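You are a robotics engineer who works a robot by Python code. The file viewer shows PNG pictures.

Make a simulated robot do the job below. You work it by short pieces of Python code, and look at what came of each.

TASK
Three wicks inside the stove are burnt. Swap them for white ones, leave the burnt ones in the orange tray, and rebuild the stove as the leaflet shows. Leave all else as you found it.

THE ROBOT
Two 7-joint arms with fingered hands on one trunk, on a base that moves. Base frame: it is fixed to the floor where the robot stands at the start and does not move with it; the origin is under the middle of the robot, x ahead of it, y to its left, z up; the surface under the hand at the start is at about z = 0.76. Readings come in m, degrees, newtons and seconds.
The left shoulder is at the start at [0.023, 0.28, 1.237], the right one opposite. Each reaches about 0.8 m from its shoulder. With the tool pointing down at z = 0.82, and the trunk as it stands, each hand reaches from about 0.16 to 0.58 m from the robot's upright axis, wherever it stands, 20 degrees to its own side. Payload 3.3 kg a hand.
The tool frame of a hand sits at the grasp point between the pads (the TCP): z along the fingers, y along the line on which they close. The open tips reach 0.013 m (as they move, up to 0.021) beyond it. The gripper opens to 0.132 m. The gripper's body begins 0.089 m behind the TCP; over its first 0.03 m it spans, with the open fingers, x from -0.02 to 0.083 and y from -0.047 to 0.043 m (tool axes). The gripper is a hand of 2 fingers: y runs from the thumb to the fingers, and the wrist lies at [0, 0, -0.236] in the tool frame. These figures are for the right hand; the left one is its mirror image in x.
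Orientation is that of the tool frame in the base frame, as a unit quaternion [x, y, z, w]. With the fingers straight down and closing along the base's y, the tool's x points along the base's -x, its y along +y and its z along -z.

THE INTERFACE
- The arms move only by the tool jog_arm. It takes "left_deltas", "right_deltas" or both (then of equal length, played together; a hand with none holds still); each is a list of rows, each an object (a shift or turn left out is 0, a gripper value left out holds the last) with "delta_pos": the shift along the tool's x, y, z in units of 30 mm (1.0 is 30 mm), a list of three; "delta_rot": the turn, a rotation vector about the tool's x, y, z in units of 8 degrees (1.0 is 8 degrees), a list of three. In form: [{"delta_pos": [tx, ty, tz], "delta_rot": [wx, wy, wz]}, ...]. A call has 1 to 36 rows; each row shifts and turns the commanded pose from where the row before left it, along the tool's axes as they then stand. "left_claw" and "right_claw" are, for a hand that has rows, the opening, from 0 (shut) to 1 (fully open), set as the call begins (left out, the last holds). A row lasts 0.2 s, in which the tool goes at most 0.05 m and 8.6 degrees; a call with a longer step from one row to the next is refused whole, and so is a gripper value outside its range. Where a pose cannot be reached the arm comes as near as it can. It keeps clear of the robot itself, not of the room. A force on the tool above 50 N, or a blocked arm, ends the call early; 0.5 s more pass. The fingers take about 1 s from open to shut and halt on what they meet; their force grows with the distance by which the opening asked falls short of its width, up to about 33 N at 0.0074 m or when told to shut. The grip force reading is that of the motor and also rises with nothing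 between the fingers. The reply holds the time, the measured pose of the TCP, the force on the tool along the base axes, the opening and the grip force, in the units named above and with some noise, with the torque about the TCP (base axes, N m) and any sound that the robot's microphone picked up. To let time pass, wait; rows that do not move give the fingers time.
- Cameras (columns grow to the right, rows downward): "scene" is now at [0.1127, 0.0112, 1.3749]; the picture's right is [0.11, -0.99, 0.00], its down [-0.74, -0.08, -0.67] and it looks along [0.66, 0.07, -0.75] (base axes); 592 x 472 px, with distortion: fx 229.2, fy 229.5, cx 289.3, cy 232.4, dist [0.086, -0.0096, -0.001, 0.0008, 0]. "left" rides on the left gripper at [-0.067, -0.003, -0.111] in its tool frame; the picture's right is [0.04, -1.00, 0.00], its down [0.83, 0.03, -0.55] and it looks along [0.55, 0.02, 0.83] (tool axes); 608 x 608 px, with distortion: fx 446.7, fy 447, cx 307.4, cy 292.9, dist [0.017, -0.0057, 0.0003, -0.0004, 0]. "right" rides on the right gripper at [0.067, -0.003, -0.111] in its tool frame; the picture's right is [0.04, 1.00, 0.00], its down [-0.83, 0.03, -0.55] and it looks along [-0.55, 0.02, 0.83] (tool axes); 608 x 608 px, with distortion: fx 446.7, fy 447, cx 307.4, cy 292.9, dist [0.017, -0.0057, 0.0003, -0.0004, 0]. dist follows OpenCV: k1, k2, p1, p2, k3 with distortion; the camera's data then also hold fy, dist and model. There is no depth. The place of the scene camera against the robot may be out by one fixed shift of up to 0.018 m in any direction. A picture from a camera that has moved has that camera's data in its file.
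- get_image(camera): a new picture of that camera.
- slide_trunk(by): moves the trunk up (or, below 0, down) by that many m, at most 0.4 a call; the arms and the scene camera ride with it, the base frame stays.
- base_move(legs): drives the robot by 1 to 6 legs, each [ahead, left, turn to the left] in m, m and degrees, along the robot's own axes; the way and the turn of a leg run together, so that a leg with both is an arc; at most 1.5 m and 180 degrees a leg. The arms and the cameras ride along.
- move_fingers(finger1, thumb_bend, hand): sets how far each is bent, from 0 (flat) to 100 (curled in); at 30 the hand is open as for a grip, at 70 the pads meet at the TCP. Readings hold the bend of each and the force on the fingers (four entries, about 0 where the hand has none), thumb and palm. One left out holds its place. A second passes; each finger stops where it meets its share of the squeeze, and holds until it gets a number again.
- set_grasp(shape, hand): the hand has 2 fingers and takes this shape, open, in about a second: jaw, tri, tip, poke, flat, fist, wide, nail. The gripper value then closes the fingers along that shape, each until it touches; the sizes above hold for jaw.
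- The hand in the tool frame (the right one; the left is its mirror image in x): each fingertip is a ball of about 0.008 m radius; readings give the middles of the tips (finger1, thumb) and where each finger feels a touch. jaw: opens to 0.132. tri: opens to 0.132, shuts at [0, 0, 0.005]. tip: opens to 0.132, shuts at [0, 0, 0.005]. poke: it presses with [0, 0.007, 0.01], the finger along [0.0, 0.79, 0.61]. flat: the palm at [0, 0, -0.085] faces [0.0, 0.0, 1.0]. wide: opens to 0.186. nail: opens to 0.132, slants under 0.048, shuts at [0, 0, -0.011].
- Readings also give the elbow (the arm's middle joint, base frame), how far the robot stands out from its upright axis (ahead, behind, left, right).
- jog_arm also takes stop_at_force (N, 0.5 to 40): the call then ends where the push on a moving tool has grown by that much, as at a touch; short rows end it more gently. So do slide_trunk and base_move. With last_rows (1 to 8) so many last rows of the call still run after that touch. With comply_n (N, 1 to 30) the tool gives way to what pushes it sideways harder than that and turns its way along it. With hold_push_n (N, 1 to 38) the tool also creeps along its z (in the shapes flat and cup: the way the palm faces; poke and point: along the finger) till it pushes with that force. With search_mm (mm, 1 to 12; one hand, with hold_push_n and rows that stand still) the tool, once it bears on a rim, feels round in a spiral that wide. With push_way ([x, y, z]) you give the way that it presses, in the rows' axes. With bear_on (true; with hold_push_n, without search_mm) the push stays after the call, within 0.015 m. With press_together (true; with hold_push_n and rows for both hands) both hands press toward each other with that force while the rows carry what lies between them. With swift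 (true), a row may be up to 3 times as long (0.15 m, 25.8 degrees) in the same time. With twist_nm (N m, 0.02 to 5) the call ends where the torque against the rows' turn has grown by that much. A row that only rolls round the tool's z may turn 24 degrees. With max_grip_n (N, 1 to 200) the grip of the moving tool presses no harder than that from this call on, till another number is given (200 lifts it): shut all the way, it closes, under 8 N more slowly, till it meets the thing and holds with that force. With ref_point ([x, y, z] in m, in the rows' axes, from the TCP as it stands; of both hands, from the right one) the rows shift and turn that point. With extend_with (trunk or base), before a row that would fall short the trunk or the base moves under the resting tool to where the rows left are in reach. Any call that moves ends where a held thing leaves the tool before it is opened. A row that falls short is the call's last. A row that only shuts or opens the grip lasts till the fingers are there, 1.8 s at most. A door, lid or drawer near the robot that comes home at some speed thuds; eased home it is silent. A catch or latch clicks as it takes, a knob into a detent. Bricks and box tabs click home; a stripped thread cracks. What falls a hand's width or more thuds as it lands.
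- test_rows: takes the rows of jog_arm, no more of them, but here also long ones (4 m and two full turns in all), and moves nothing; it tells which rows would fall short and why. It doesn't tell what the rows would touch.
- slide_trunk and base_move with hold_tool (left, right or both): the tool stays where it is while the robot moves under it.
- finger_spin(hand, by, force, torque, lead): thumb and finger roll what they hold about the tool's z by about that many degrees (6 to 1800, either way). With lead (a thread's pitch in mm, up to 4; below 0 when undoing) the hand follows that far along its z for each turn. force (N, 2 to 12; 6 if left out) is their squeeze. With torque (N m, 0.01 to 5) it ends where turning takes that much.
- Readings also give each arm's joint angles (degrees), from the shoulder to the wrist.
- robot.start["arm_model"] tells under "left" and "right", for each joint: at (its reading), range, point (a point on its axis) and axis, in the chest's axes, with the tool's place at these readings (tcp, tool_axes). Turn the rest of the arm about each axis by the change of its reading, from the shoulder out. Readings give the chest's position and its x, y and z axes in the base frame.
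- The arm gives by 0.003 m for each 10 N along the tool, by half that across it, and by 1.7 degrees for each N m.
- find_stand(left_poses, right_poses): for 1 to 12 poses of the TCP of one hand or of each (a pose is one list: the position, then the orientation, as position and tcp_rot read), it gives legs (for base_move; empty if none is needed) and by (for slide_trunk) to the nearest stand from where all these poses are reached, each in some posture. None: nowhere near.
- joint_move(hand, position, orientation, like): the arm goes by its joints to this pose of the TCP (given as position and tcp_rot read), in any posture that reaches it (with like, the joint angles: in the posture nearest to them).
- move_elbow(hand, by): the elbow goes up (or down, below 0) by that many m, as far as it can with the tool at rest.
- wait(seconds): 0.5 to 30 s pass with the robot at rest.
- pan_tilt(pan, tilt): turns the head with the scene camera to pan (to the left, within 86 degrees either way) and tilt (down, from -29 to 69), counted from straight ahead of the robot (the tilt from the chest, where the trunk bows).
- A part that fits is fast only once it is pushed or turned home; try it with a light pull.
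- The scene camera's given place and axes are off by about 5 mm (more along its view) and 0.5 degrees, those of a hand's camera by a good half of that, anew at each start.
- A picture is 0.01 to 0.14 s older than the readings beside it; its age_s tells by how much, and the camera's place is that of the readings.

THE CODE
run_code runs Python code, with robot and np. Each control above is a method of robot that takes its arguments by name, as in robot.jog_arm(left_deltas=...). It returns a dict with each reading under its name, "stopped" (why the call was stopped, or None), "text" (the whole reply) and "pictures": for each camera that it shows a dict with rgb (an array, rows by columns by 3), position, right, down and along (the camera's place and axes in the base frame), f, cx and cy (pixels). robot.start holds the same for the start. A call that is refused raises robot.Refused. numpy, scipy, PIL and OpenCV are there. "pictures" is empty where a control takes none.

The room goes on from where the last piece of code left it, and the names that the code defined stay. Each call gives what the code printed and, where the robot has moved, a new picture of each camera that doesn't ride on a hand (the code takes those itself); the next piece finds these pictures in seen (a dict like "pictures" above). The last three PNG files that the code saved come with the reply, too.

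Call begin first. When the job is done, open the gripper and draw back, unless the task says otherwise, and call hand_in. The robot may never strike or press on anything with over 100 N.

Request:
begin()

```text
The code runs in /workdir/runs/start0.
clock: 0.0
left_position: [0.409, 0.2909, 1.2181]
left_tcp_rot: [0.0, 1.0, 0.0, 0.0]
left_force: [-0.3, 0.5, 0.0]
left_ft_torque: [0.02, 0.0, 0.01]
left_gripper_width: 0.1321
left_grasp_force: 0.1
left_shape: jaw
left_bend: [30.0, 30.0]
left_finger forces: [0.1, 0.0, 0.0, 0.0, 0.0, 0.0]
left_fingertips: [[-0.0001, 0.0748, 0.0045], [-0.0009, -0.0753, 0.0044]]
left_joint angles: [150.7, 12.9, -142.9, 74.5, -83.6, 62.5, -143.9]
left_elbow: [0.1878, 0.3304, 1.4706]
right_position: [0.3974, -0.1014, 1.1842]
right_tcp_rot: [0.0, 1.0, 0.0, -0.001]
right_force: [0.3, 0.7, -0.5]
right_ft_torque: [-0.01, 0.0, 0.03]
right_gripper_width: 0.1318
right_grasp_force: 0.1
right_shape: jaw
right_bend: [30.0, 30.0]
right_finger forces: [0.0, 0.0, 0.0, 0.0, 0.0, 0.0]
right_fingertips: [[-0.0006, 0.0737, 0.0052], [-0.0005, -0.0743, 0.0051]]
right_joint angles: [140.6, -3.9, -118.2, 69.2, -83.9, 56.6, 63.1]
right_elbow: [0.2185, -0.2369, 1.4497]
trunk travel left (down, up): [-0.519, 0.242]
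robot x, y, heading: [0.001, -0.0033, -0.0]
stands out: [0.499, 0.28, 0.403, 0.338]
chest position: [0.0077, 0.0014, 1.2367]
chest axes: [[0.9998, 0.0, -0.0195], [0.0, 1.0, -0.0008], [0.0195, 0.0008, 0.9998]]
head pan, tilt: [6.2, 48.1]
at 0 s; pictures: scene
```

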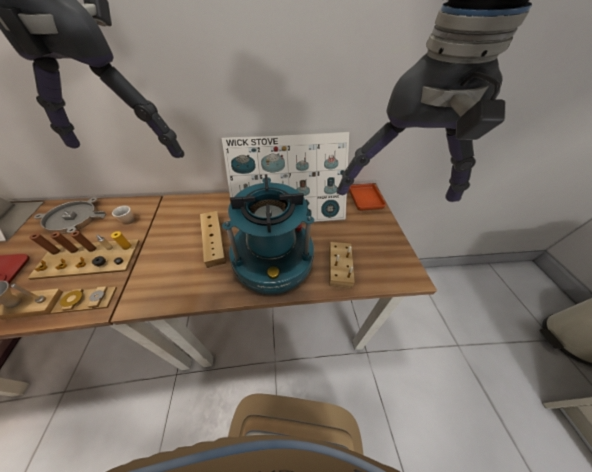

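```python
from PIL import Image
import cv2, time, json
print(robot.start.keys())
print(robot.start['arm_model'])
def save(p,name,scale=1):
    im=Image.fromarray(p['rgb'])
    if scale!=1: im=im.resize((int(im.width*scale),int(im.height*scale)),Image.LANCZOS)
    im.save(name)
r=robot.get_image(camera='left'); print(r.keys()); print({k:v for k,v in r['pictures']['left'].items() if k!='rgb'})
save(r['pictures']['left'],'l.png')
r=robot.get_image(camera='right'); save(r['pictures']['right'],'r.png')
r=robot.get_image(camera='scene'); 
print({k:v for k,v in r['pictures']['scene'].items() if k!='rgb'})
im=Image.fromarray(r['pictures']['scene']['rgb']).crop((180,110,420,310)).resize((1200,1000),Image.LANCZOS); im.save('s.png')
```

```text
dict_keys(['stopped', 'text', 'clock', 'left_position', 'left_tcp_rot', 'left_force', 'left_ft_torque', 'left_gripper_width', 'left_grasp_force', 'left_shape', 'left_bend', 'left_finger forces', 'left_fingertips', 'left_joint angles', 'left_elbow', 'right_position', 'right_tcp_rot', 'right_force', 'right_ft_torque', 'right_gripper_width', 'right_grasp_force', 'right_shape', 'right_bend', 'right_finger forces', 'right_fingertips', 'right_joint angles', 'right_elbow', 'trunk travel left (down, up)', 'robot x, y, heading', 'stands out', 'chest position', 'chest axes', 'head pan, tilt', 'pictures', 'arm_model'])
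{'left': {'at': [150.68, 12.94, -142.92, 74.47, -83.61, 62.46, -143.87], 'range': [[-66.0, 170.0], [-23.0, 147.0], [-147.0, 147.0], [2.0, 144.0], [-84.0, 84.0], [-115.0, 115.0], [-172.0, 172.0]], 'point': [[0.0154, 0.2132, 0.0011], [0.0154, 0.2792, 0.0011], [0.0569, 0.2987, 0.0755], [0.1751, 0.3276, 0.2415], [0.3529, 0.2379, 0.2603], [0.3906, 0.2887, 0.2285], [0.3919, 0.2887, 0.1735]], 'axis': [[0.0, -1.0, -0.0008], [-0.8737, -0.0004, 0.4865], [-0.4741, -0.2233, -0.8517], [0.4399, 0.7779, -0.4488], [-0.2526, -0.3724, -0.893], [-0.8075, 0.5896, -0.0174], [-0.0224, -0.0012, 0.9997]], 'slides': [False, False, False, False, False, False, False], 'tcp': [0.3959, 0.2889, -0.0078], 'tool_axes': [[-0.9997, 0.0, -0.0224], [0.0, 1.0, 0.0012], [0.0224, 0.0012, -0.9997]]}, 'right': {'at': [140.63, -3.86, -118.21, 69.24, -83.86, 56.57, 63.07], 'range': [[-66.0, 170.0], [-23.0, 147.0], [-147.0, 147.0], [2.0, 144.0], [-84.0, 84.0], [-115.0, 115.0], [-172.0, 172.0]], 'point': [[0.0154, -0.2151, 0.0007], [0.0155, -0.2812, 0.0007], [0.0705, -0.2754, 0.0683], [0.2082, -0.2369, 0.2162], [0.3268, -0.0764, 0.2308], [0.3803, -0.1032, 0.193], [0.3815, -0.1032, 0.138]], 'axis': [[0.0, -1.0, -0.0008], [0.7754, 0.0005, -0.6315], [0.6301, 0.0667, 0.7737], [-0.7034, 0.4712, 0.5322], [0.4725, -0.2495, 0.8453], [0.4527, 0.8916, 0.0101], [0.0222, 0.0, -0.9998]], 'slides': [False, False, False, False, False, False, False], 'tcp': [0.3856, -0.1032, -0.0433], 'tool_axes': [[-0.9998, -0.0001, -0.0222], [-0.0001, 1.0, 0.0], [0.0222, 0.0, -0.9998]]}}
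dict_keys(['stopped', 'text', 'taken', 'pictures'])
{'position': array([0.4753, 0.2885, 1.3288]), 'right': array([-0.0414, -0.9992,  0.0018]), 'down': array([-0.8312,  0.0354,  0.5548]), 'along': array([-0.5543,  0.0214, -0.832 ]), 'f': 446.7, 'cx': 307.4, 'cy': 292.9, 'fy': 447.0, 'dist': array([ 0.017 , -0.0057,  0.0003, -0.0004,  0.    ]), 'model': 'radial', 'age_s': 0.083}
{'position': array([0.1127, 0.0112, 1.3749]), 'right': array([ 1.086e-01, -9.941e-01,  4.000e-04]), 'down': array([-0.7419, -0.0813, -0.6656]), 'along': array([ 0.6617,  0.072 , -0.7463]), 'f': 229.2, 'cx': 289.3, 'cy': 232.4, 'fy': 229.5, 'dist': array([ 0.086 , -0.0096, -0.001 ,  0.0008,  0.    ]), 'model': 'radial', 'age_s': 0.102}
at 0 s; pictures: l.png, r.png, s.png
```

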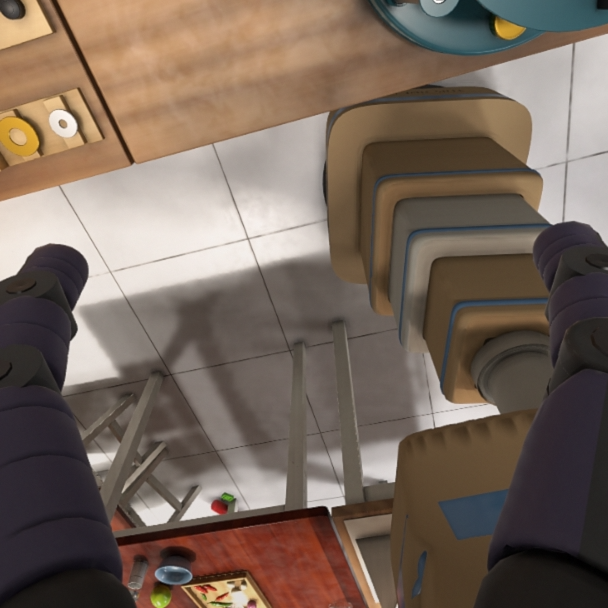

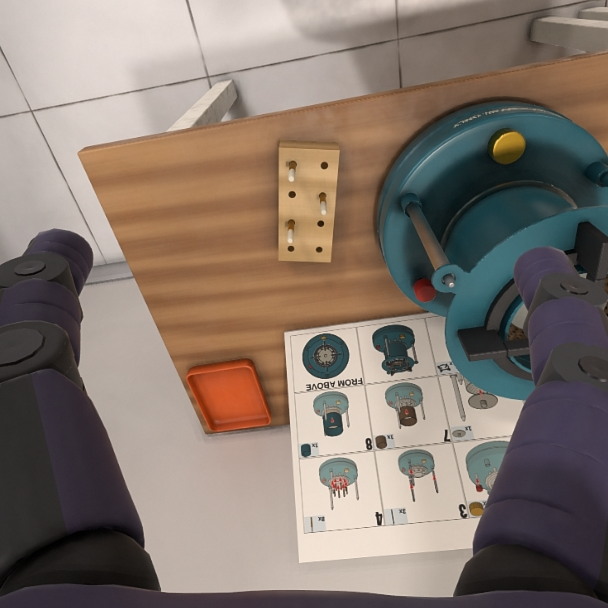

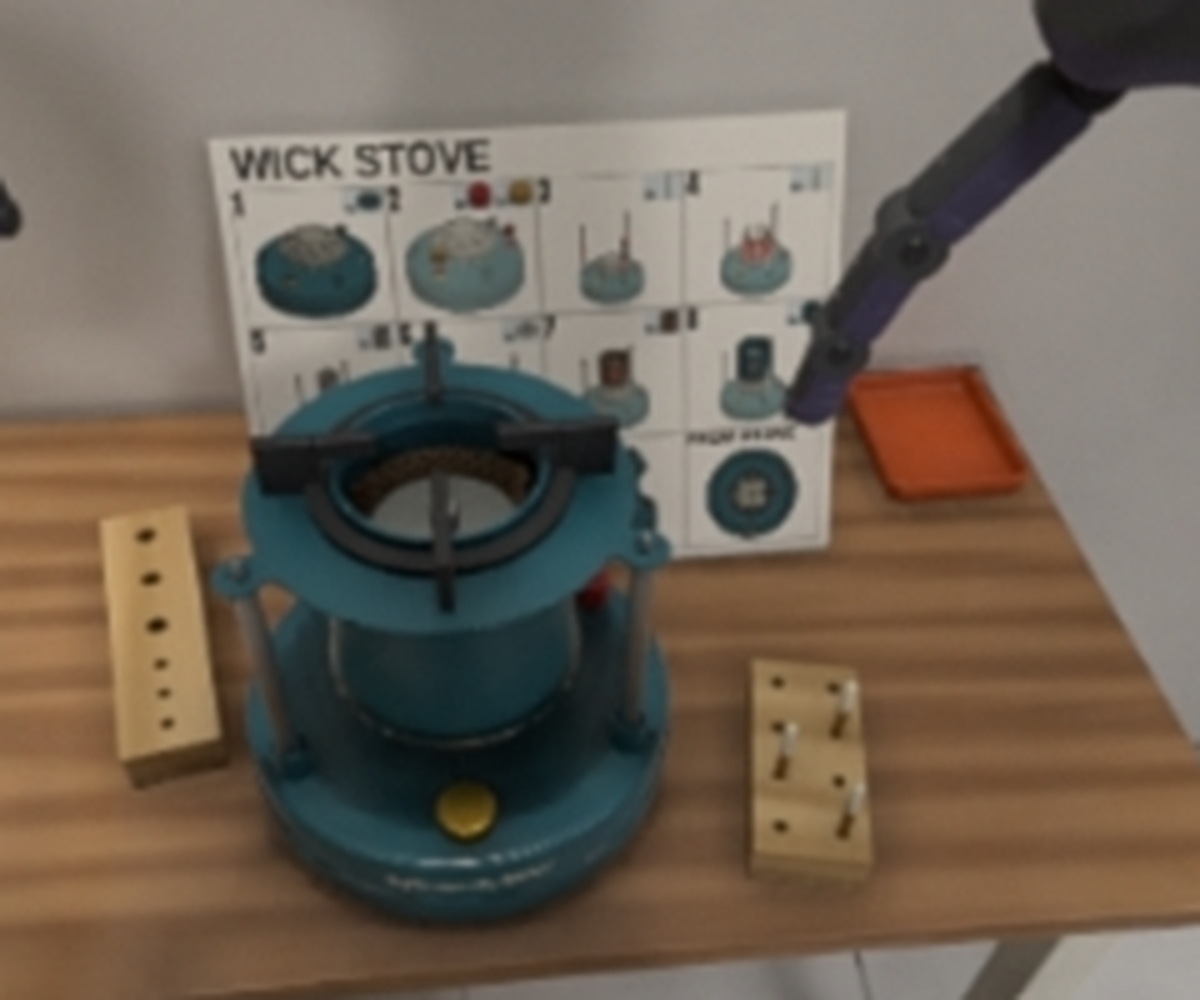

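```python
from scipy.spatial.transform import Rotation as Rot
np.set_printoptions(precision=4,suppress=True)
def Kd(p):
    return np.array([[p['f'],0,p['cx']],[0,p.get('fy',p['f']),p['cy']],[0,0,1.]]), np.array(p.get('dist',np.zeros(5)),float)
def Rc(p): return np.array([p['right'],p['down'],p['along']]).T
def ray(p,uv):
    K,d=Kd(p)
    x=cv2.undistortPointsIter(np.array([[uv]],float),K,d,None,None,(3,100,1e-9))[0,0]
    v=Rc(p)@np.array([x[0],x[1],1.]); return np.array(p['position']),v/np.linalg.norm(v)
def onz(p,uv,z):
    o,v=ray(p,uv); return o+v*(z-o[2])/v[2]
def proj(p,P):
    P=np.atleast_2d(np.array(P,float)); K,d=Kd(p)
    c=(P-np.array(p['position']))@Rc(p)
    return cv2.projectPoints(c,np.zeros(3),np.zeros(3),K,d)[0][:,0]
def tri(*obs):
    A=np.zeros((3,3));b=np.zeros(3);rs=[]
    for p,uv in obs:
        o,v=ray(p,uv);M=np.eye(3)-np.outer(v,v);A+=M;b+=M@o;rs.append((o,M))
    X=np.linalg.solve(A,b)
    return X,[round(float(np.linalg.norm(M@(X-o)))*1000,1) for o,M in rs]
def pic(c): return robot.get_image(camera=c)['pictures'][c]
S0=pic('scene');R0=pic('right');L0=pic('left')
for n,a,b in [('yellow',(273,271.5),(508,146)),('tableFR',(436,291),(79,151)),('leafTR',(349,132),(300,562)),('leafBR',(346,219),(285,333)),('postR',(309,219),(449,281)),('red',(299,228),(423,290)),('blockFR',(354,283),(280,146))]:
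    print(n,tri((S0,a),(R0,b)))
for n,a in [('tableFL',(111,322)),('tableBL',(162,196)),('tableBR',(378,182)),('tableFR',(436,291)),('tray',(368,197)),('blockL',(212,240)),('blockR',(342,264))]:
    print(n,onz(S0,a,0.76))
```

```text
yellow (array([0.4431, 0.0944, 0.8438]), [4.9, 4.9])
tableFR (array([ 0.5072, -0.392 ,  0.7174]), [2.2, 2.2])
leafTR (array([ 0.8318, -0.0926,  1.0503]), [4.5, 4.5])
leafBR (array([ 0.7392, -0.1264,  0.7765]), [7.5, 7.5])
postR (array([0.5088, 0.0106, 0.9909]), [7.2, 7.2])
red (array([0.6081, 0.0383, 0.85  ]), [7.5, 7.5])
blockFR (array([ 0.4711, -0.1346,  0.7769]), [4.9, 4.9])
tableFL [0.3018 0.4919 0.76  ]
tableBL [0.7978 0.6063 0.76  ]
tableBR [ 0.9934 -0.2833  0.76  ]
tableFR [ 0.4813 -0.3681  0.76  ]
tray [ 0.8864 -0.2297  0.76  ]
blockL [0.5936 0.3327 0.76  ]
blockR [ 0.5422 -0.1109  0.76  ]
at 0 s; pictures: none, as the robot has not moved
```

```python
st=dict(robot.start)
def upd(r):
    global st
    for k,v in r.items():
        if k not in('pictures','text'): st[k]=v
    if r.get('stopped'): print('STOPPED:',r['stopped'])
    for line in r['text'].split('\n'):
        if any(w in line.lower() for w in ('sound','heard','click','thud','short','crack')) : print('  >>',line)
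    return r
def pose(h): return np.array(st[h+'_position'],float),Rot.from_quat(st[h+'_tcp_rot'])
def down(yaw=0,tilt=0,roll=0):
    # yaw about base z; tilt: fingers lean toward +x (before yaw); roll: fingers lean toward +y
    return Rot.from_euler('z',yaw,degrees=True)*Rot.from_euler('y',-tilt,degrees=True)*Rot.from_euler('x',roll,degrees=True)*Rot.from_quat([0,1,0,0])
def rows_between(p0,R0_,p1,R1,step=0.03,astep=7.0,n=None):
    dr=(R0_.inv()*R1).as_rotvec(); ang=np.degrees(np.linalg.norm(dr))
    if n is None: n=max(1,int(np.ceil(np.linalg.norm(p1-p0)/step-1e-9)),int(np.ceil(ang/astep-1e-9)))
    rows=[];R=R0_
    for i in range(n):
        d=R.inv().apply((p1-p0)/n)
        rows.append({'delta_pos':list(map(float,d/0.03)),'delta_rot':list(map(float,np.degrees(dr)/n/8))})
        R=R*Rot.from_rotvec(dr/n)
    return rows
def show(h):
    p,R=pose(h)
    z=R.apply([0,0,1]);y=R.apply([0,1,0])
    print(h,'p',p,'z',z.round(3),'y',y.round(3),'F',st[h+'_force'],'T',st[h+'_ft_torque'],'w',st[h+'_gripper_width'],'gf',st[h+'_grasp_force'],'J',st[h+'_joint angles'])
def goto(h,p=None,R=None,step=0.03,astep=7.0,claw=None,test=False,quiet=False,**kw):
    p0,R0_=pose(h)
    p=p0 if p is None else np.array(p,float); R=R0_ if R is None else R
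    rows=rows_between(p0,R0_,p,R,step,astep)
    if test:
        return robot.test_rows(**{h+'_deltas':rows[:36]})['text']
    r=None
    for i in range(0,len(rows),36):
        a={h+'_deltas':rows[i:i+36]}; a.update(kw)
        if claw is not None: a[h+'_claw']=claw
        r=upd(robot.jog_arm(**a))
        if r['stopped']: break
    if not quiet: show(h)
    return r
print(goto('right',[0.55,0.03,1.16],down(0,8),test=True))
print(goto('left',[0.35,0.42,1.22],down(0),test=True))
```

```text
right hand would fall short: row 3, 4, 5, 6, 7 (row 3: the arm would meet the robot's body; short by 0.019 m and 1.0 degrees; no clear posture reaches the last pose from here; it does with the base 0.071 m ahead and 0.071 to the left and the trunk moved by 0.15; it does with the tool turned by [21.0, -21.0, 3.0] degrees about the base axes; with extend_with the robot looks for a place from which the rows are in reach)
right fingertips at the last pose, as now bent (base frame): [[0.548, 0.103, 1.156], [0.549, -0.045, 1.156]]
left hand would fall short: row 3, 4, 5 (row 3: joint 3, 5 at its end (1 is at the shoulder); short by 0.02 m and 0.0 degrees; another posture of the arm reaches the last pose; with extend_with the robot looks for a place from which the rows are in reach)
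left fingertips at the last pose, as now bent (base frame): [[0.347, 0.493, 1.216], [0.347, 0.344, 1.216]]
at 0 s; pictures: scene
```

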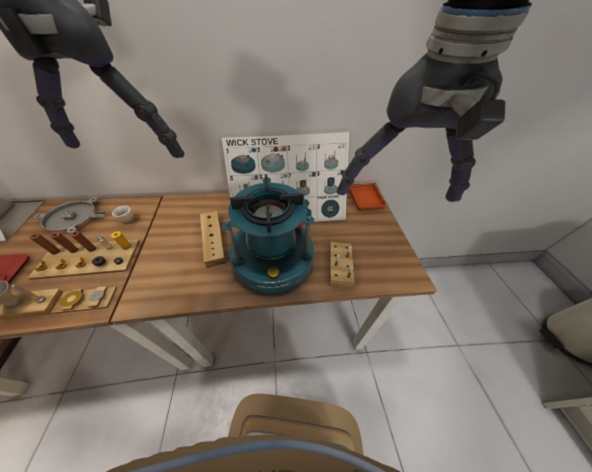

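```python
AM=robot.start['arm_model']
def chest():
    return np.array(st['chest position']),np.array(st['chest axes']).T
def fk(h,q,full=False):
    m=AM[h];T=np.eye(4);pts=[];axs=[]
    for i in range(7):
        a=np.array(m['axis'][i]);a=a/np.linalg.norm(a);p=np.array(m['point'][i])
        pts.append(T[:3,:3]@p+T[:3,3]);axs.append(T[:3,:3]@a)
        Rm=Rot.from_rotvec(a*np.radians(q[i]-m['at'][i])).as_matrix()
        E=np.eye(4);E[:3,:3]=Rm;E[:3,3]=p-Rm@p;T=T@E
    P=T[:3,:3]@np.array(m['tcp'])+T[:3,3];Rt=T[:3,:3]@np.array(m['tool_axes']).T
    return (P,Rt,np.array(pts),np.array(axs)) if full else (P,Rt)
c,C=chest()
for h in('left','right'):
    P,Rt=fk(h,st[h+'_joint angles']);print(c+C@P,C@Rt)
from scipy.optimize import least_squares
def ik(h,p,R,q0=None,ch=None,w=0.002):
    c,C=ch if ch else chest()
    pl=C.T@(np.array(p)-c);Rl=C.T@R.as_matrix()
    rg=np.array(AM[h]['range']);mid=rg.mean(1);hw=(rg[:,1]-rg[:,0])/2
    q0=np.clip(np.array(st[h+'_joint angles'] if q0 is None else q0,float),rg[:,0]+.1,rg[:,1]-.1)
    def f(q):
        P,Rt=fk(h,q)
        return np.r_[(P-pl),0.3*Rot.from_matrix(Rl.T@Rt).as_rotvec(),w*((q-mid)/hw)**3]
    s=least_squares(f,q0,bounds=(rg[:,0],rg[:,1]),x_scale=50,max_nfev=80)
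    e=np.linalg.norm(s.fun[:6]);P,Rt,pts,_=fk(h,s.x,True)
    return s.x,e,c+C@pts[3]
def iks(h,p,R,n=12,ch=None):
    rg=np.array(AM[h]['range']);out=[];rng=np.random.default_rng(0)
    for i in range(n):
        q,e,el=ik(h,p,R,rng.uniform(rg[:,0],rg[:,1]),ch)
        if e<0.002 and not any(np.abs(q-o[0]).max()<10 for o in out): out.append((q,e,el))
    return out
for p in ([0.5,0.05,0.9],[0.5,0.05,1.1],[0.5,-0.15,0.8]):
  for yaw in (0,45,90,-45):
    print(p,yaw)
    for q,e,el in iks('right',p,down(yaw),8): print('   ',q.round(0),round(e,4),el.round(2))
```

```text
[0.4032 0.2899 1.221 ] [[-0.9999  0.0016  0.0026]
 [ 0.0015  1.      0.0004]
 [-0.0026  0.0004 -0.9999]]
[ 0.3922 -0.1016  1.1858] [[-1.      0.0008  0.0019]
 [ 0.0008  1.     -0.0008]
 [-0.0019 -0.0008 -1.    ]]
[0.5, 0.05, 0.9] 0
[0.5, 0.05, 0.9] 45
[0.5, 0.05, 0.9] 90
[0.5, 0.05, 0.9] -45
[0.5, 0.05, 1.1] 0
[0.5, 0.05, 1.1] 45
[0.5, 0.05, 1.1] 90
[0.5, 0.05, 1.1] -45
[0.5, -0.15, 0.8] 0
    [  83.  -11. -143.   30.  -51.   37.   58.] 0.0001 [ 0.3  -0.21  1.18]
    [ 82. -19. 137.  28.  52.  37. 154.] 0.0 [ 0.3  -0.2   1.17]
    [ 55.  -6. -12.  30. -50. -82. -28.] 0.0 [ 0.27 -0.25  1.09]
[0.5, -0.15, 0.8] 45
    [  83.  -11. -143.   30.  -51.   37.   13.] 0.0001 [ 0.3  -0.21  1.18]
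    [ 56.  -6. -12.  30. -51. -82. -73.] 0.0 [ 0.28 -0.25  1.09]
[0.5, -0.15, 0.8] 90
    [ 80. -17. 135.  22.  56.  38.  69.] 0.0001 [ 0.3  -0.21  1.16]
    [  57.   -5.  -14.   27.  -53.  -79. -116.] 0.0 [ 0.28 -0.25  1.1 ]
    [  83.  -11. -143.   30.  -51.   37.  -32.] 0.0001 [ 0.3  -0.21  1.18]
[0.5, -0.15, 0.8] -45
    [  83.  -11. -142.   29.  -52.   37.  103.] 0.0001 [ 0.3  -0.21  1.17]
    [  79.  -16.  135.   19.   57.   38. -155.] 0.0001 [ 0.3  -0.22  1.16]
at 0 s; pictures: none, as the robot has not moved
```

```python
ch0=(np.array([0.0077,0,0.]),np.eye(3))
rg=np.array(AM['right']['range'])
for dz in (-0.62,-0.55,-0.45,-0.35,-0.25):
    print('dz',dz)
    for x in (0.3,0.36,0.42,0.48):
        s=''
        for y in (0.05,-0.05,-0.15,-0.25,-0.35,-0.45):
            q,e,el=ik('right',[x,y,dz],down(0),[30,10,-12,60,-20,-80,0],ch0)
            m=np.minimum(q-rg[:,0],rg[:,1]-q)
            s+=' %7s'%(('j%d:%d'%(m.argmin()+1,m.min())) if e<0.002 else '-')
        print('  x',x,s)
print(tri((S0,(295,394)),(L0,(430,88))))
```

```text
dz -0.62
  x 0.3        -   j2:16   j2:31   j5:34   j5:34   j5:36
  x 0.36        -    j2:4   j2:25   j2:36   j5:38   j4:34
  x 0.42        -       -       -   j2:25   j4:24       -
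  x 0.48        -       -       -       -       -       -
dz -0.55
  x 0.3     j2:1   j2:15   j2:22   j2:23   j2:22   j6:25
  x 0.36        -   j2:14   j2:21   j2:24   j6:27   j6:33
  x 0.42        -    j2:5   j2:22   j2:30   j5:34   j4:35
  x 0.48        -       -       -   j2:23   j4:22       -
dz -0.45
  x 0.3     j2:2    j6:5    j6:2    j6:1    j6:2    j6:3
  x 0.36        -    j6:9    j6:5    j6:4    j6:4    j6:6
  x 0.42        -    j2:6   j6:10    j6:8    j6:9   j6:12
  x 0.48        -    j2:4   j2:18   j6:19   j6:21   j4:31
dz -0.35
  x 0.3        -       -       -       -       -       -
  x 0.36        -       -       -       -       -       -
  x 0.42        -       -       -       -       -       -
  x 0.48        -    j2:2    j6:1       -       -    j6:3
dz -0.25
  x 0.3        -       -       -       -       -       -
  x 0.36        -       -       -       -       -       -
  x 0.42        -       -       -       -       -       -
  x 0.48        -       -       -       -       -       -
(array([0.275 , 0.0029, 0.167 ]), [1.9, 1.9])
at 0 s; pictures: none, as the robot has not moved
```

```python
def rmap(seed,tilt,dzs):
  for dz in dzs:
    print('dz',dz)
    for x in (0.3,0.36,0.42,0.48,0.54):
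        s=''
        for y in (0.05,-0.05,-0.15,-0.25,-0.35,-0.45):
            q,e,el=ik('right',[x,y,dz],down(0,tilt),seed,ch0)
            m=np.minimum(q-rg[:,0],rg[:,1]-q)
            s+=' %7s'%(('j%d:%d'%(m.argmin()+1,m.min())) if e<0.002 else '-')
        print('  x',x,s)
print('up');rmap([120,0,-125,60,-70,50,60],0,(-0.45,-0.35,-0.25,-0.1))
print('down tilt 25');rmap([30,10,-12,60,-20,-80,0],25,(-0.55,-0.45,-0.35,-0.25))
```

```text
up
dz -0.45
  x 0.3     j2:0   j2:17   j5:20   j5:20   j5:20   j5:20
  x 0.36        -   j2:16   j5:21   j5:21   j5:20   j5:21
  x 0.42        -    j2:9   j5:20   j5:21   j5:21   j5:20
  x 0.48        -       -   j2:16   j5:19   j5:19   j3:15
  x 0.54        -       -       -       -       -       -
dz -0.35
  x 0.3     j2:0   j2:18   j5:21   j4:18   j5:14    j5:9
  x 0.36        -   j2:17   j5:21   j5:19   j5:16   j5:13
  x 0.42        -   j2:13   j5:20   j5:19   j5:17   j5:15
  x 0.48        -    j2:1   j5:18   j5:18   j5:17   j5:15
  x 0.54        -       -       -    j3:0       -       -
dz -0.25
  x 0.3     j2:1   j2:20   j4:20   j4:12   j5:10    j5:0
  x 0.36        -   j2:18   j5:21   j5:18   j5:12    j5:7
  x 0.42        -   j2:13   j5:20   j5:18   j5:14   j5:10
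  x 0.48        -    j2:2   j5:19   j5:17   j5:14   j3:10
  x 0.54        -       -       -    j3:0       -       -
dz -0.1
  x 0.3     j2:2   j5:23   j5:19   j5:13    j5:5       -
  x 0.36        -   j2:17   j5:19   j5:14    j3:8       -
  x 0.42        -    j2:8   j3:17   j3:12    j3:4       -
  x 0.48        -       -    j3:0    j3:0    j3:0       -
  x 0.54        -       -       -       -       -       -
down tilt 25
dz -0.55
  x 0.3    j2:12   j2:31   j4:44   j4:37   j4:39   j4:48
  x 0.36     j2:8   j2:29   j2:46   j4:47   j4:49   j5:51
  x 0.42     j2:0   j2:24   j2:42   j2:54   j5:51   j5:49
  x 0.48        -   j2:16   j2:35   j2:47   j5:50   j5:48
  x 0.54        -       -   j2:22   j2:37   j4:35   j4:16
dz -0.45
  x 0.3    j2:15   j6:18   j4:22   j4:16   j4:18   j4:27
  x 0.36    j2:12   j6:23   j6:26   j4:25   j4:29   j4:37
  x 0.42     j2:8   j2:24   j6:30   j2:29   j5:21   j5:32
  x 0.48     j2:2   j2:21   j2:32   j2:34   j2:32   j5:26
  x 0.54        -   j2:15   j2:31   j5:35   j5:36   j5:38
dz -0.35
  x 0.3     j6:1       -    j6:1       -    j4:0    j6:0
  x 0.36     j6:7    j6:4    j6:5    j6:8    j6:6    j6:4
  x 0.42     j2:7   j6:10    j6:9   j6:10    j6:9    j6:9
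  x 0.48     j2:2   j2:16   j6:15   j6:14   j6:15   j6:15
  x 0.54        -   j2:13   j2:19   j6:21   j6:21   j6:25
dz -0.25
  x 0.3        -       -       -       -       -       -
  x 0.36        -       -       -       -       -       -
  x 0.42     j6:0       -       -       -       -       -
  x 0.48        -    j6:1       -       -       -       -
  x 0.54        -    j2:9    j6:6    j6:4    j6:5    j6:7
at 0 s; pictures: none, as the robot has not moved
```

```python
for n,a in [('legL1',(208,364)),('legL2',(186,367)),('legR',(358,347))]: print(n,onz(S0,a,0))
for n,a in [('baseFL',(243,398)),('baseFR',(350,410))]: print(n,onz(S0,a,0.167))
for n,a in [('b',(335,115)),('b',(525,105)),('b',(335,270))]: print(n,onz(L0,a,0.167))
im=Image.fromarray(S0['rgb']).crop((0,170,300,472)).resize((1200,1208),Image.LANCZOS); im.save('s.png')
```

```text
legL1 [ 0.3743  0.4651 -0.    ]
legL2 [0.3522 0.5717 0.    ]
legR [ 0.5394 -0.3198  0.    ]
baseFL [0.2383 0.2201 0.167 ]
baseFR [ 0.25   -0.2218  0.167 ]
b [0.2249 0.2285 0.167 ]
b [ 0.2275 -0.2335  0.167 ]
b [-0.2192  0.2316  0.167 ]
at 0 s; pictures: s.png
```

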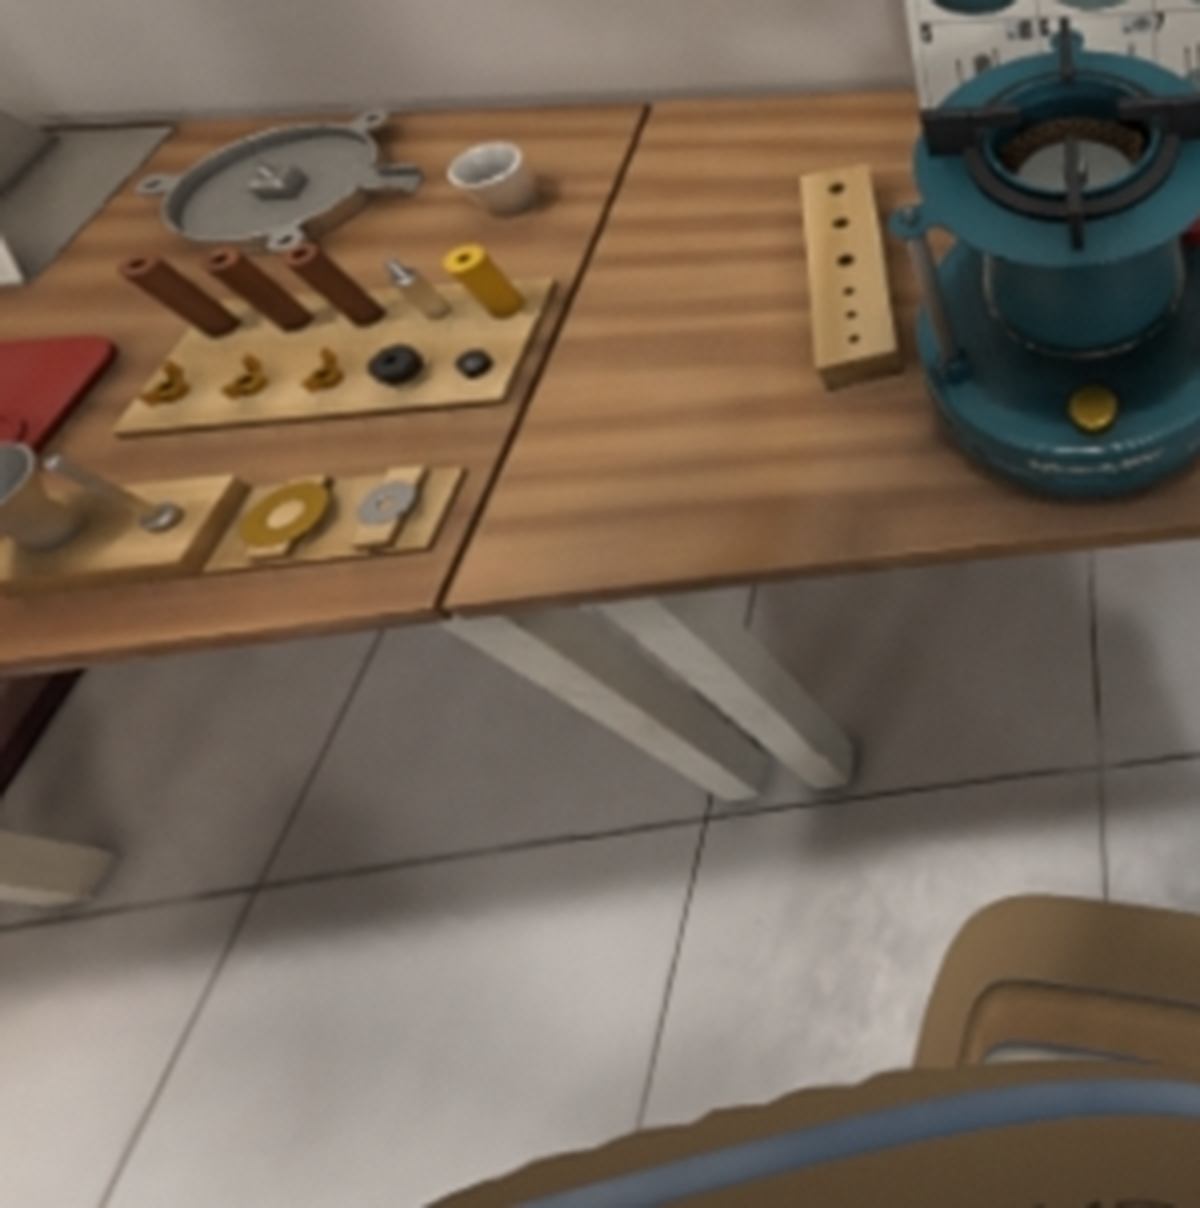

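```python
upd(robot.slide_trunk(by=0.08))
r=upd(robot.base_move(legs=[[0,0,12],[0.115,0.12,0]]))
print(r['text'])
R1=pic('right');save(R1,'r.png')
```

```text
clock: 4.2
left_position: [0.4251, 0.5138, 1.2968]
left_tcp_rot: [-0.107, 0.994, 0.0, -0.002]
left_force: [0.0, 0.3, -0.1]
left_ft_torque: [-0.02, 0.0, -0.01]
left_gripper_width: 0.1321
left_grasp_force: 0.1
left_shape: jaw
left_bend: [30.0, 30.0]
left_finger forces: [0.1, 0.1, 0.0, 0.0, 0.0, 0.1]
left_fingertips: [[-0.0001, 0.0748, 0.0045], [-0.0009, -0.0753, 0.0044]]
left_joint angles: [151.0, 11.9, -146.1, 75.4, -79.1, 64.5, -141.5]
left_elbow: [0.1963, 0.4977, 1.5558]
right_position: [0.4969, 0.1288, 1.2638]
right_tcp_rot: [-0.107, 0.994, -0.002, -0.002]
right_force: [0.2, -0.2, 0.0]
right_ft_torque: [0.01, -0.01, -0.01]
right_gripper_width: 0.1318
right_grasp_force: 0.2
right_shape: jaw
right_bend: [30.0, 30.0]
right_finger forces: [0.0, 0.1, 0.1, 0.0, 0.1, 0.0]
right_fingertips: [[-0.0006, 0.0737, 0.0052], [-0.0005, -0.0743, 0.0051]]
right_joint angles: [139.8, -4.5, -119.0, 68.2, -83.9, 57.1, 62.2]
right_elbow: [0.3513, -0.0382, 1.5279]
trunk travel left (down, up): [-0.599, 0.162]
robot x, y, heading: [0.0874, 0.1437, 12.3]
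stands out: [0.501, 0.306, 0.399, 0.336]
chest position: [0.0933, 0.1453, 1.3175]
chest axes: [[0.977, 0.2129, -0.0094], [-0.2129, 0.9771, -0.0015], [0.0088, 0.0035, 1.0]]
head pan, tilt: [6.2, 48.1]
at 4 s; pictures: scene, r.png
```

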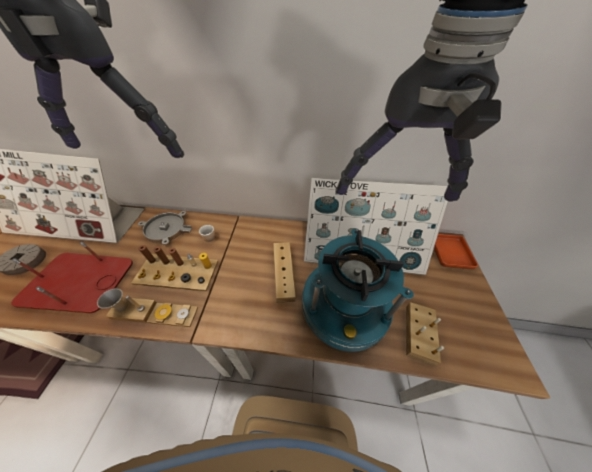

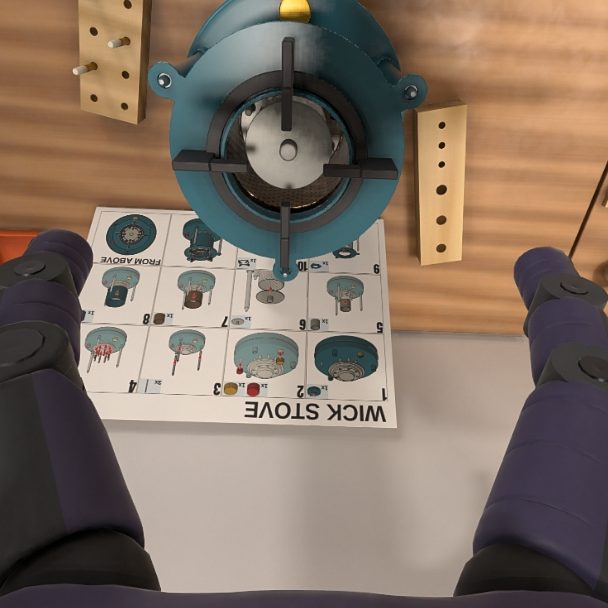

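```python
YAW=12.3
for p,t in (([0.60,0.11,1.15],0),([0.62,0.11,1.15],5),([0.66,0.12,1.15],15)):
    print(goto('right',p,down(YAW,t),test=True).split('\n')[0])
    print(ik('right',p,down(YAW,t)))
```

```text
every row is in reach
(array([ 122.5579,   -7.9815, -141.1055,   54.005 ,  -61.1681,   57.3201,
         62.1127]), np.float64(6.409051571625943e-05), array([ 0.4036, -0.0154,  1.4522]))
every row is in reach
(array([ 121.5036,   -5.6368, -136.1813,   54.07  ,  -63.6933,   48.8698,
         60.4608]), np.float64(5.1982757325658346e-05), array([ 0.4089, -0.0244,  1.4499]))
every row is in reach
(array([ 118.3879,   -2.8973, -127.7188,   53.009 ,  -65.493 ,   32.9927,
         58.7931]), np.float64(3.679703777478483e-05), array([ 0.418 , -0.0337,  1.4394]))
at 4 s; pictures: scene
```

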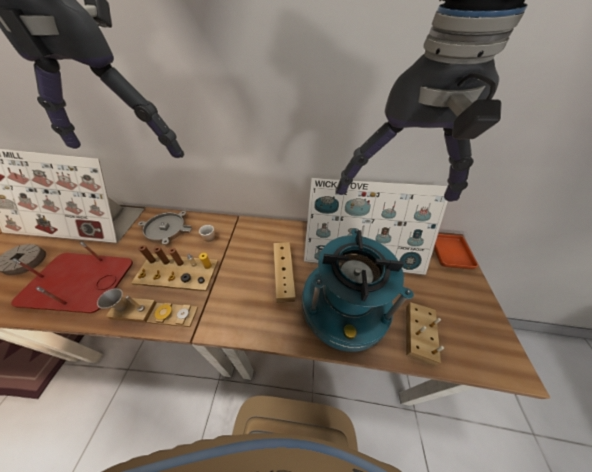

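```python
goto('right',[0.62,0.11,1.14],down(YAW,0))
R2=pic('right')
def up(p,name,box=None,scale=2,rot=True):
    im=Image.fromarray(p['rgb'])
    if box: im=im.crop(box)
    im=im.resize((int(im.width*scale),int(im.height*scale)),Image.LANCZOS)
    if rot: im=im.rotate(180)
    im.save(name)
up(R2,'r.png')
```

```text
right p [0.6196 0.1089 1.1393] z [ 0.004  0.002 -1.   ] y [-0.215  0.977  0.002] F [-0.3, -0.2, 0.2] T [-0.01, 0.0, -0.02] w 0.1318 gf 0.0 J [118.8, -10.2, -144.1, 45.7, -63.4, 59.8, 56.7]
at 7 s; pictures: scene, r.png
```

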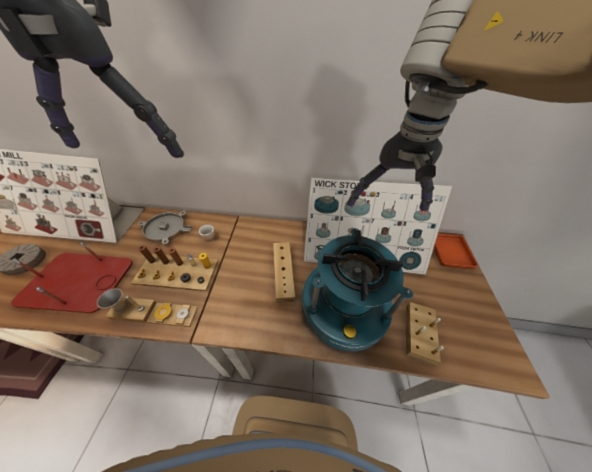

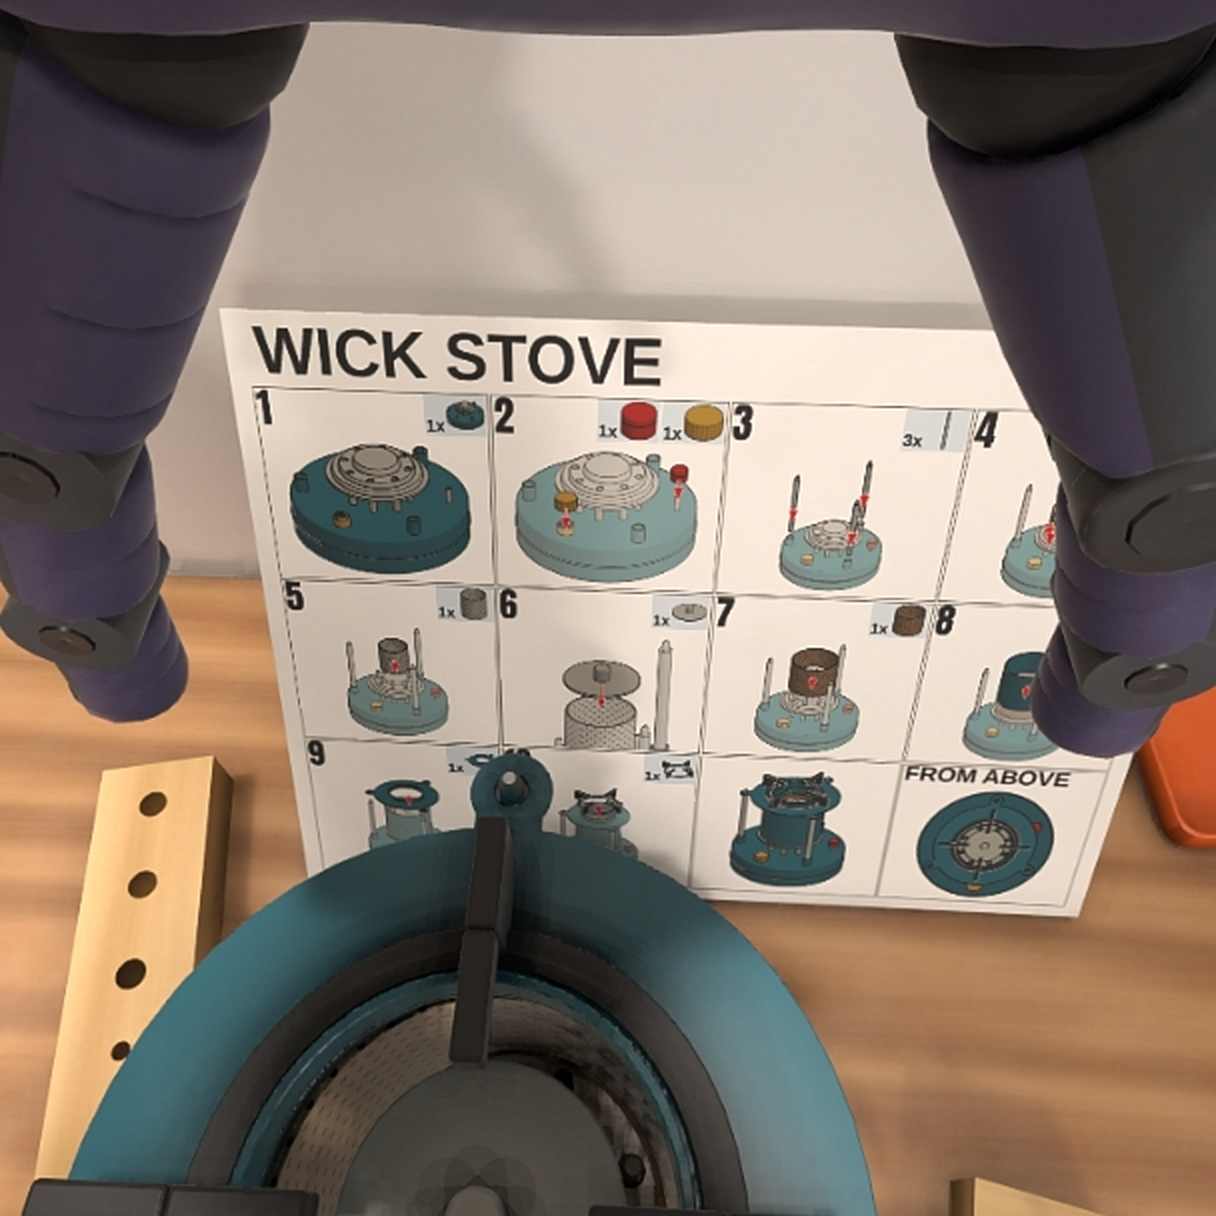

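```python
def U(x,y,s=2,box=(0,0,608,608)):  # pixel in rotated upscaled picture -> raw pixel
    W=(box[2]-box[0])*s;H=(box[3]-box[1])*s
    return (box[0]+(W-1-x+0.5)/s-0.5,box[1]+(H-1-y+0.5)/s-0.5)
for n,a,b in [('leafTL',(397,428),U(219,309)),('leafBR',(96,207),U(1079,917)),('postB',(285,272),U(510,778)),('hole1',(441,248),U(153,803)),('hole3',(441,190),U(131,973))]:
    print(n,tri((R1,a),(R2,b)))
goto('right',[0.66,0.04,1.10],down(YAW,8))
R3=pic('right');up(R3,'r.png')
```

```text
leafTL (array([0.8178, 0.3214, 1.0194]), [1.0, 1.0])
leafBR (array([ 0.746 , -0.1128,  0.7864]), [0.7, 0.7])
postB (array([0.6588, 0.1471, 0.9949]), [0.4, 0.4])
hole1 (array([0.6784, 0.3747, 0.795 ]), [0.6, 0.6])
hole3 (array([0.5967, 0.3373, 0.7979]), [0.6, 0.6])
right p [0.6601 0.0383 1.1012] z [ 0.13   0.026 -0.991] y [-0.213  0.977 -0.002] F [0.6, 0.4, 0.2] T [0.03, 0.0, 0.0] w 0.1318 gf 0.0 J [115.3, 8.5, -129.5, 60.0, -65.3, 32.5, 52.6]
at 8 s; pictures: scene, r.png
```

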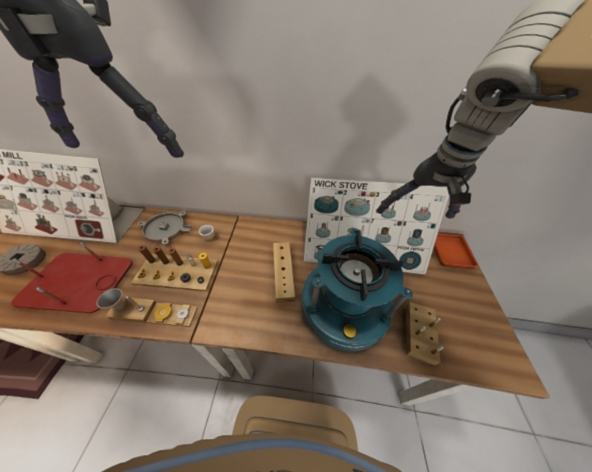

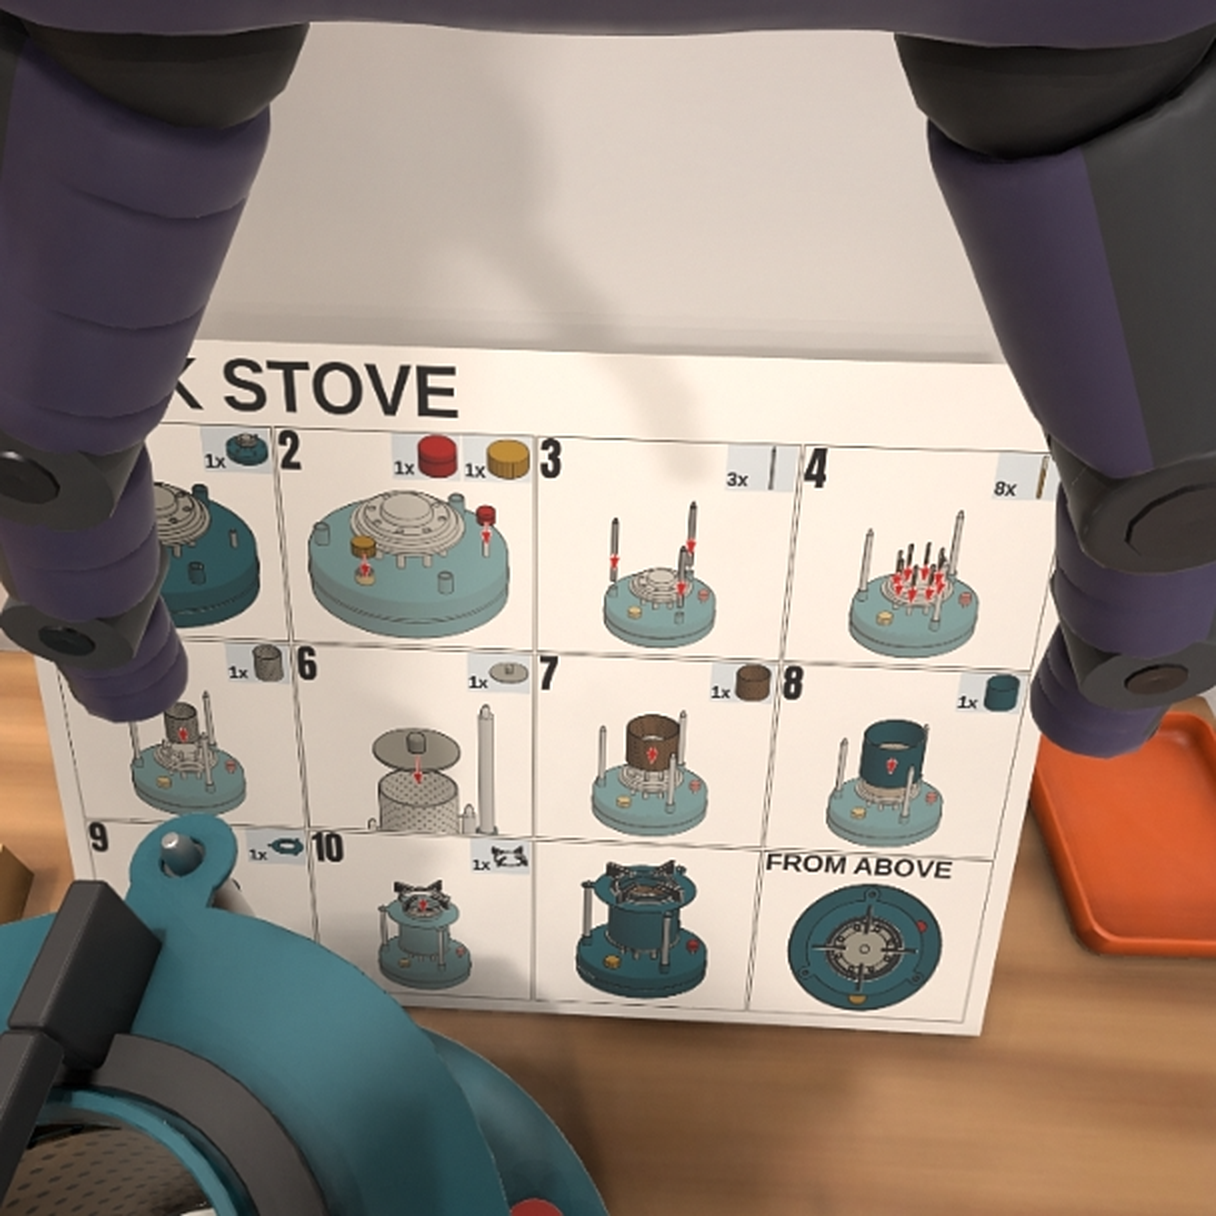

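```python
V={'R1':R1,'R2':R2,'R3':R3}
def snap(name,c='right',file=None,scale=2,rot=True,box=None):
    p=pic(c);V[name]=p
    if file: up(p,file,box,scale,rot)
    return p
goto('right',[0.46,0.09,1.14],down(YAW,0)); robot.wait(seconds=0.5); snap('a1',file='a1.png')
goto('right',[0.50,0.02,1.14],down(YAW+60,0)); robot.wait(seconds=0.5);snap('a2',file='a2.png')
goto('right',[0.56,0.03,1.16],down(YAW+120,0));robot.wait(seconds=0.5); snap('a3',file='a3.png')
```

```text
right p [0.457  0.0907 1.1392] z [ 0.004  0.002 -1.   ] y [-0.213  0.977  0.002] F [0.0, 1.0, -1.0] T [-0.02, 0.02, -0.01] w 0.1318 gf 0.0 J [127.3, 13.2, -110.0, 107.0, -68.6, 30.8, 93.4]
right p [0.5007 0.0184 1.1409] z [ 0.005  0.004 -1.   ] y [-0.953  0.303 -0.004] F [-0.1, 0.1, 0.4] T [0.02, -0.02, 0.01] w 0.1318 gf 0.2 J [133.1, 22.0, -123.7, 107.2, -63.4, 32.5, 21.3]
right p [0.5607 0.0298 1.1586] z [-0.01  -0.002 -1.   ] y [-0.738 -0.675  0.009] F [0.2, -0.4, -0.2] T [0.01, 0.0, 0.02] w 0.1318 gf 0.0 J [132.2, 12.6, -132.0, 85.2, -63.1, 43.4, -52.6]
at 16 s; pictures: scene, a1.png, a2.png, a3.png
```

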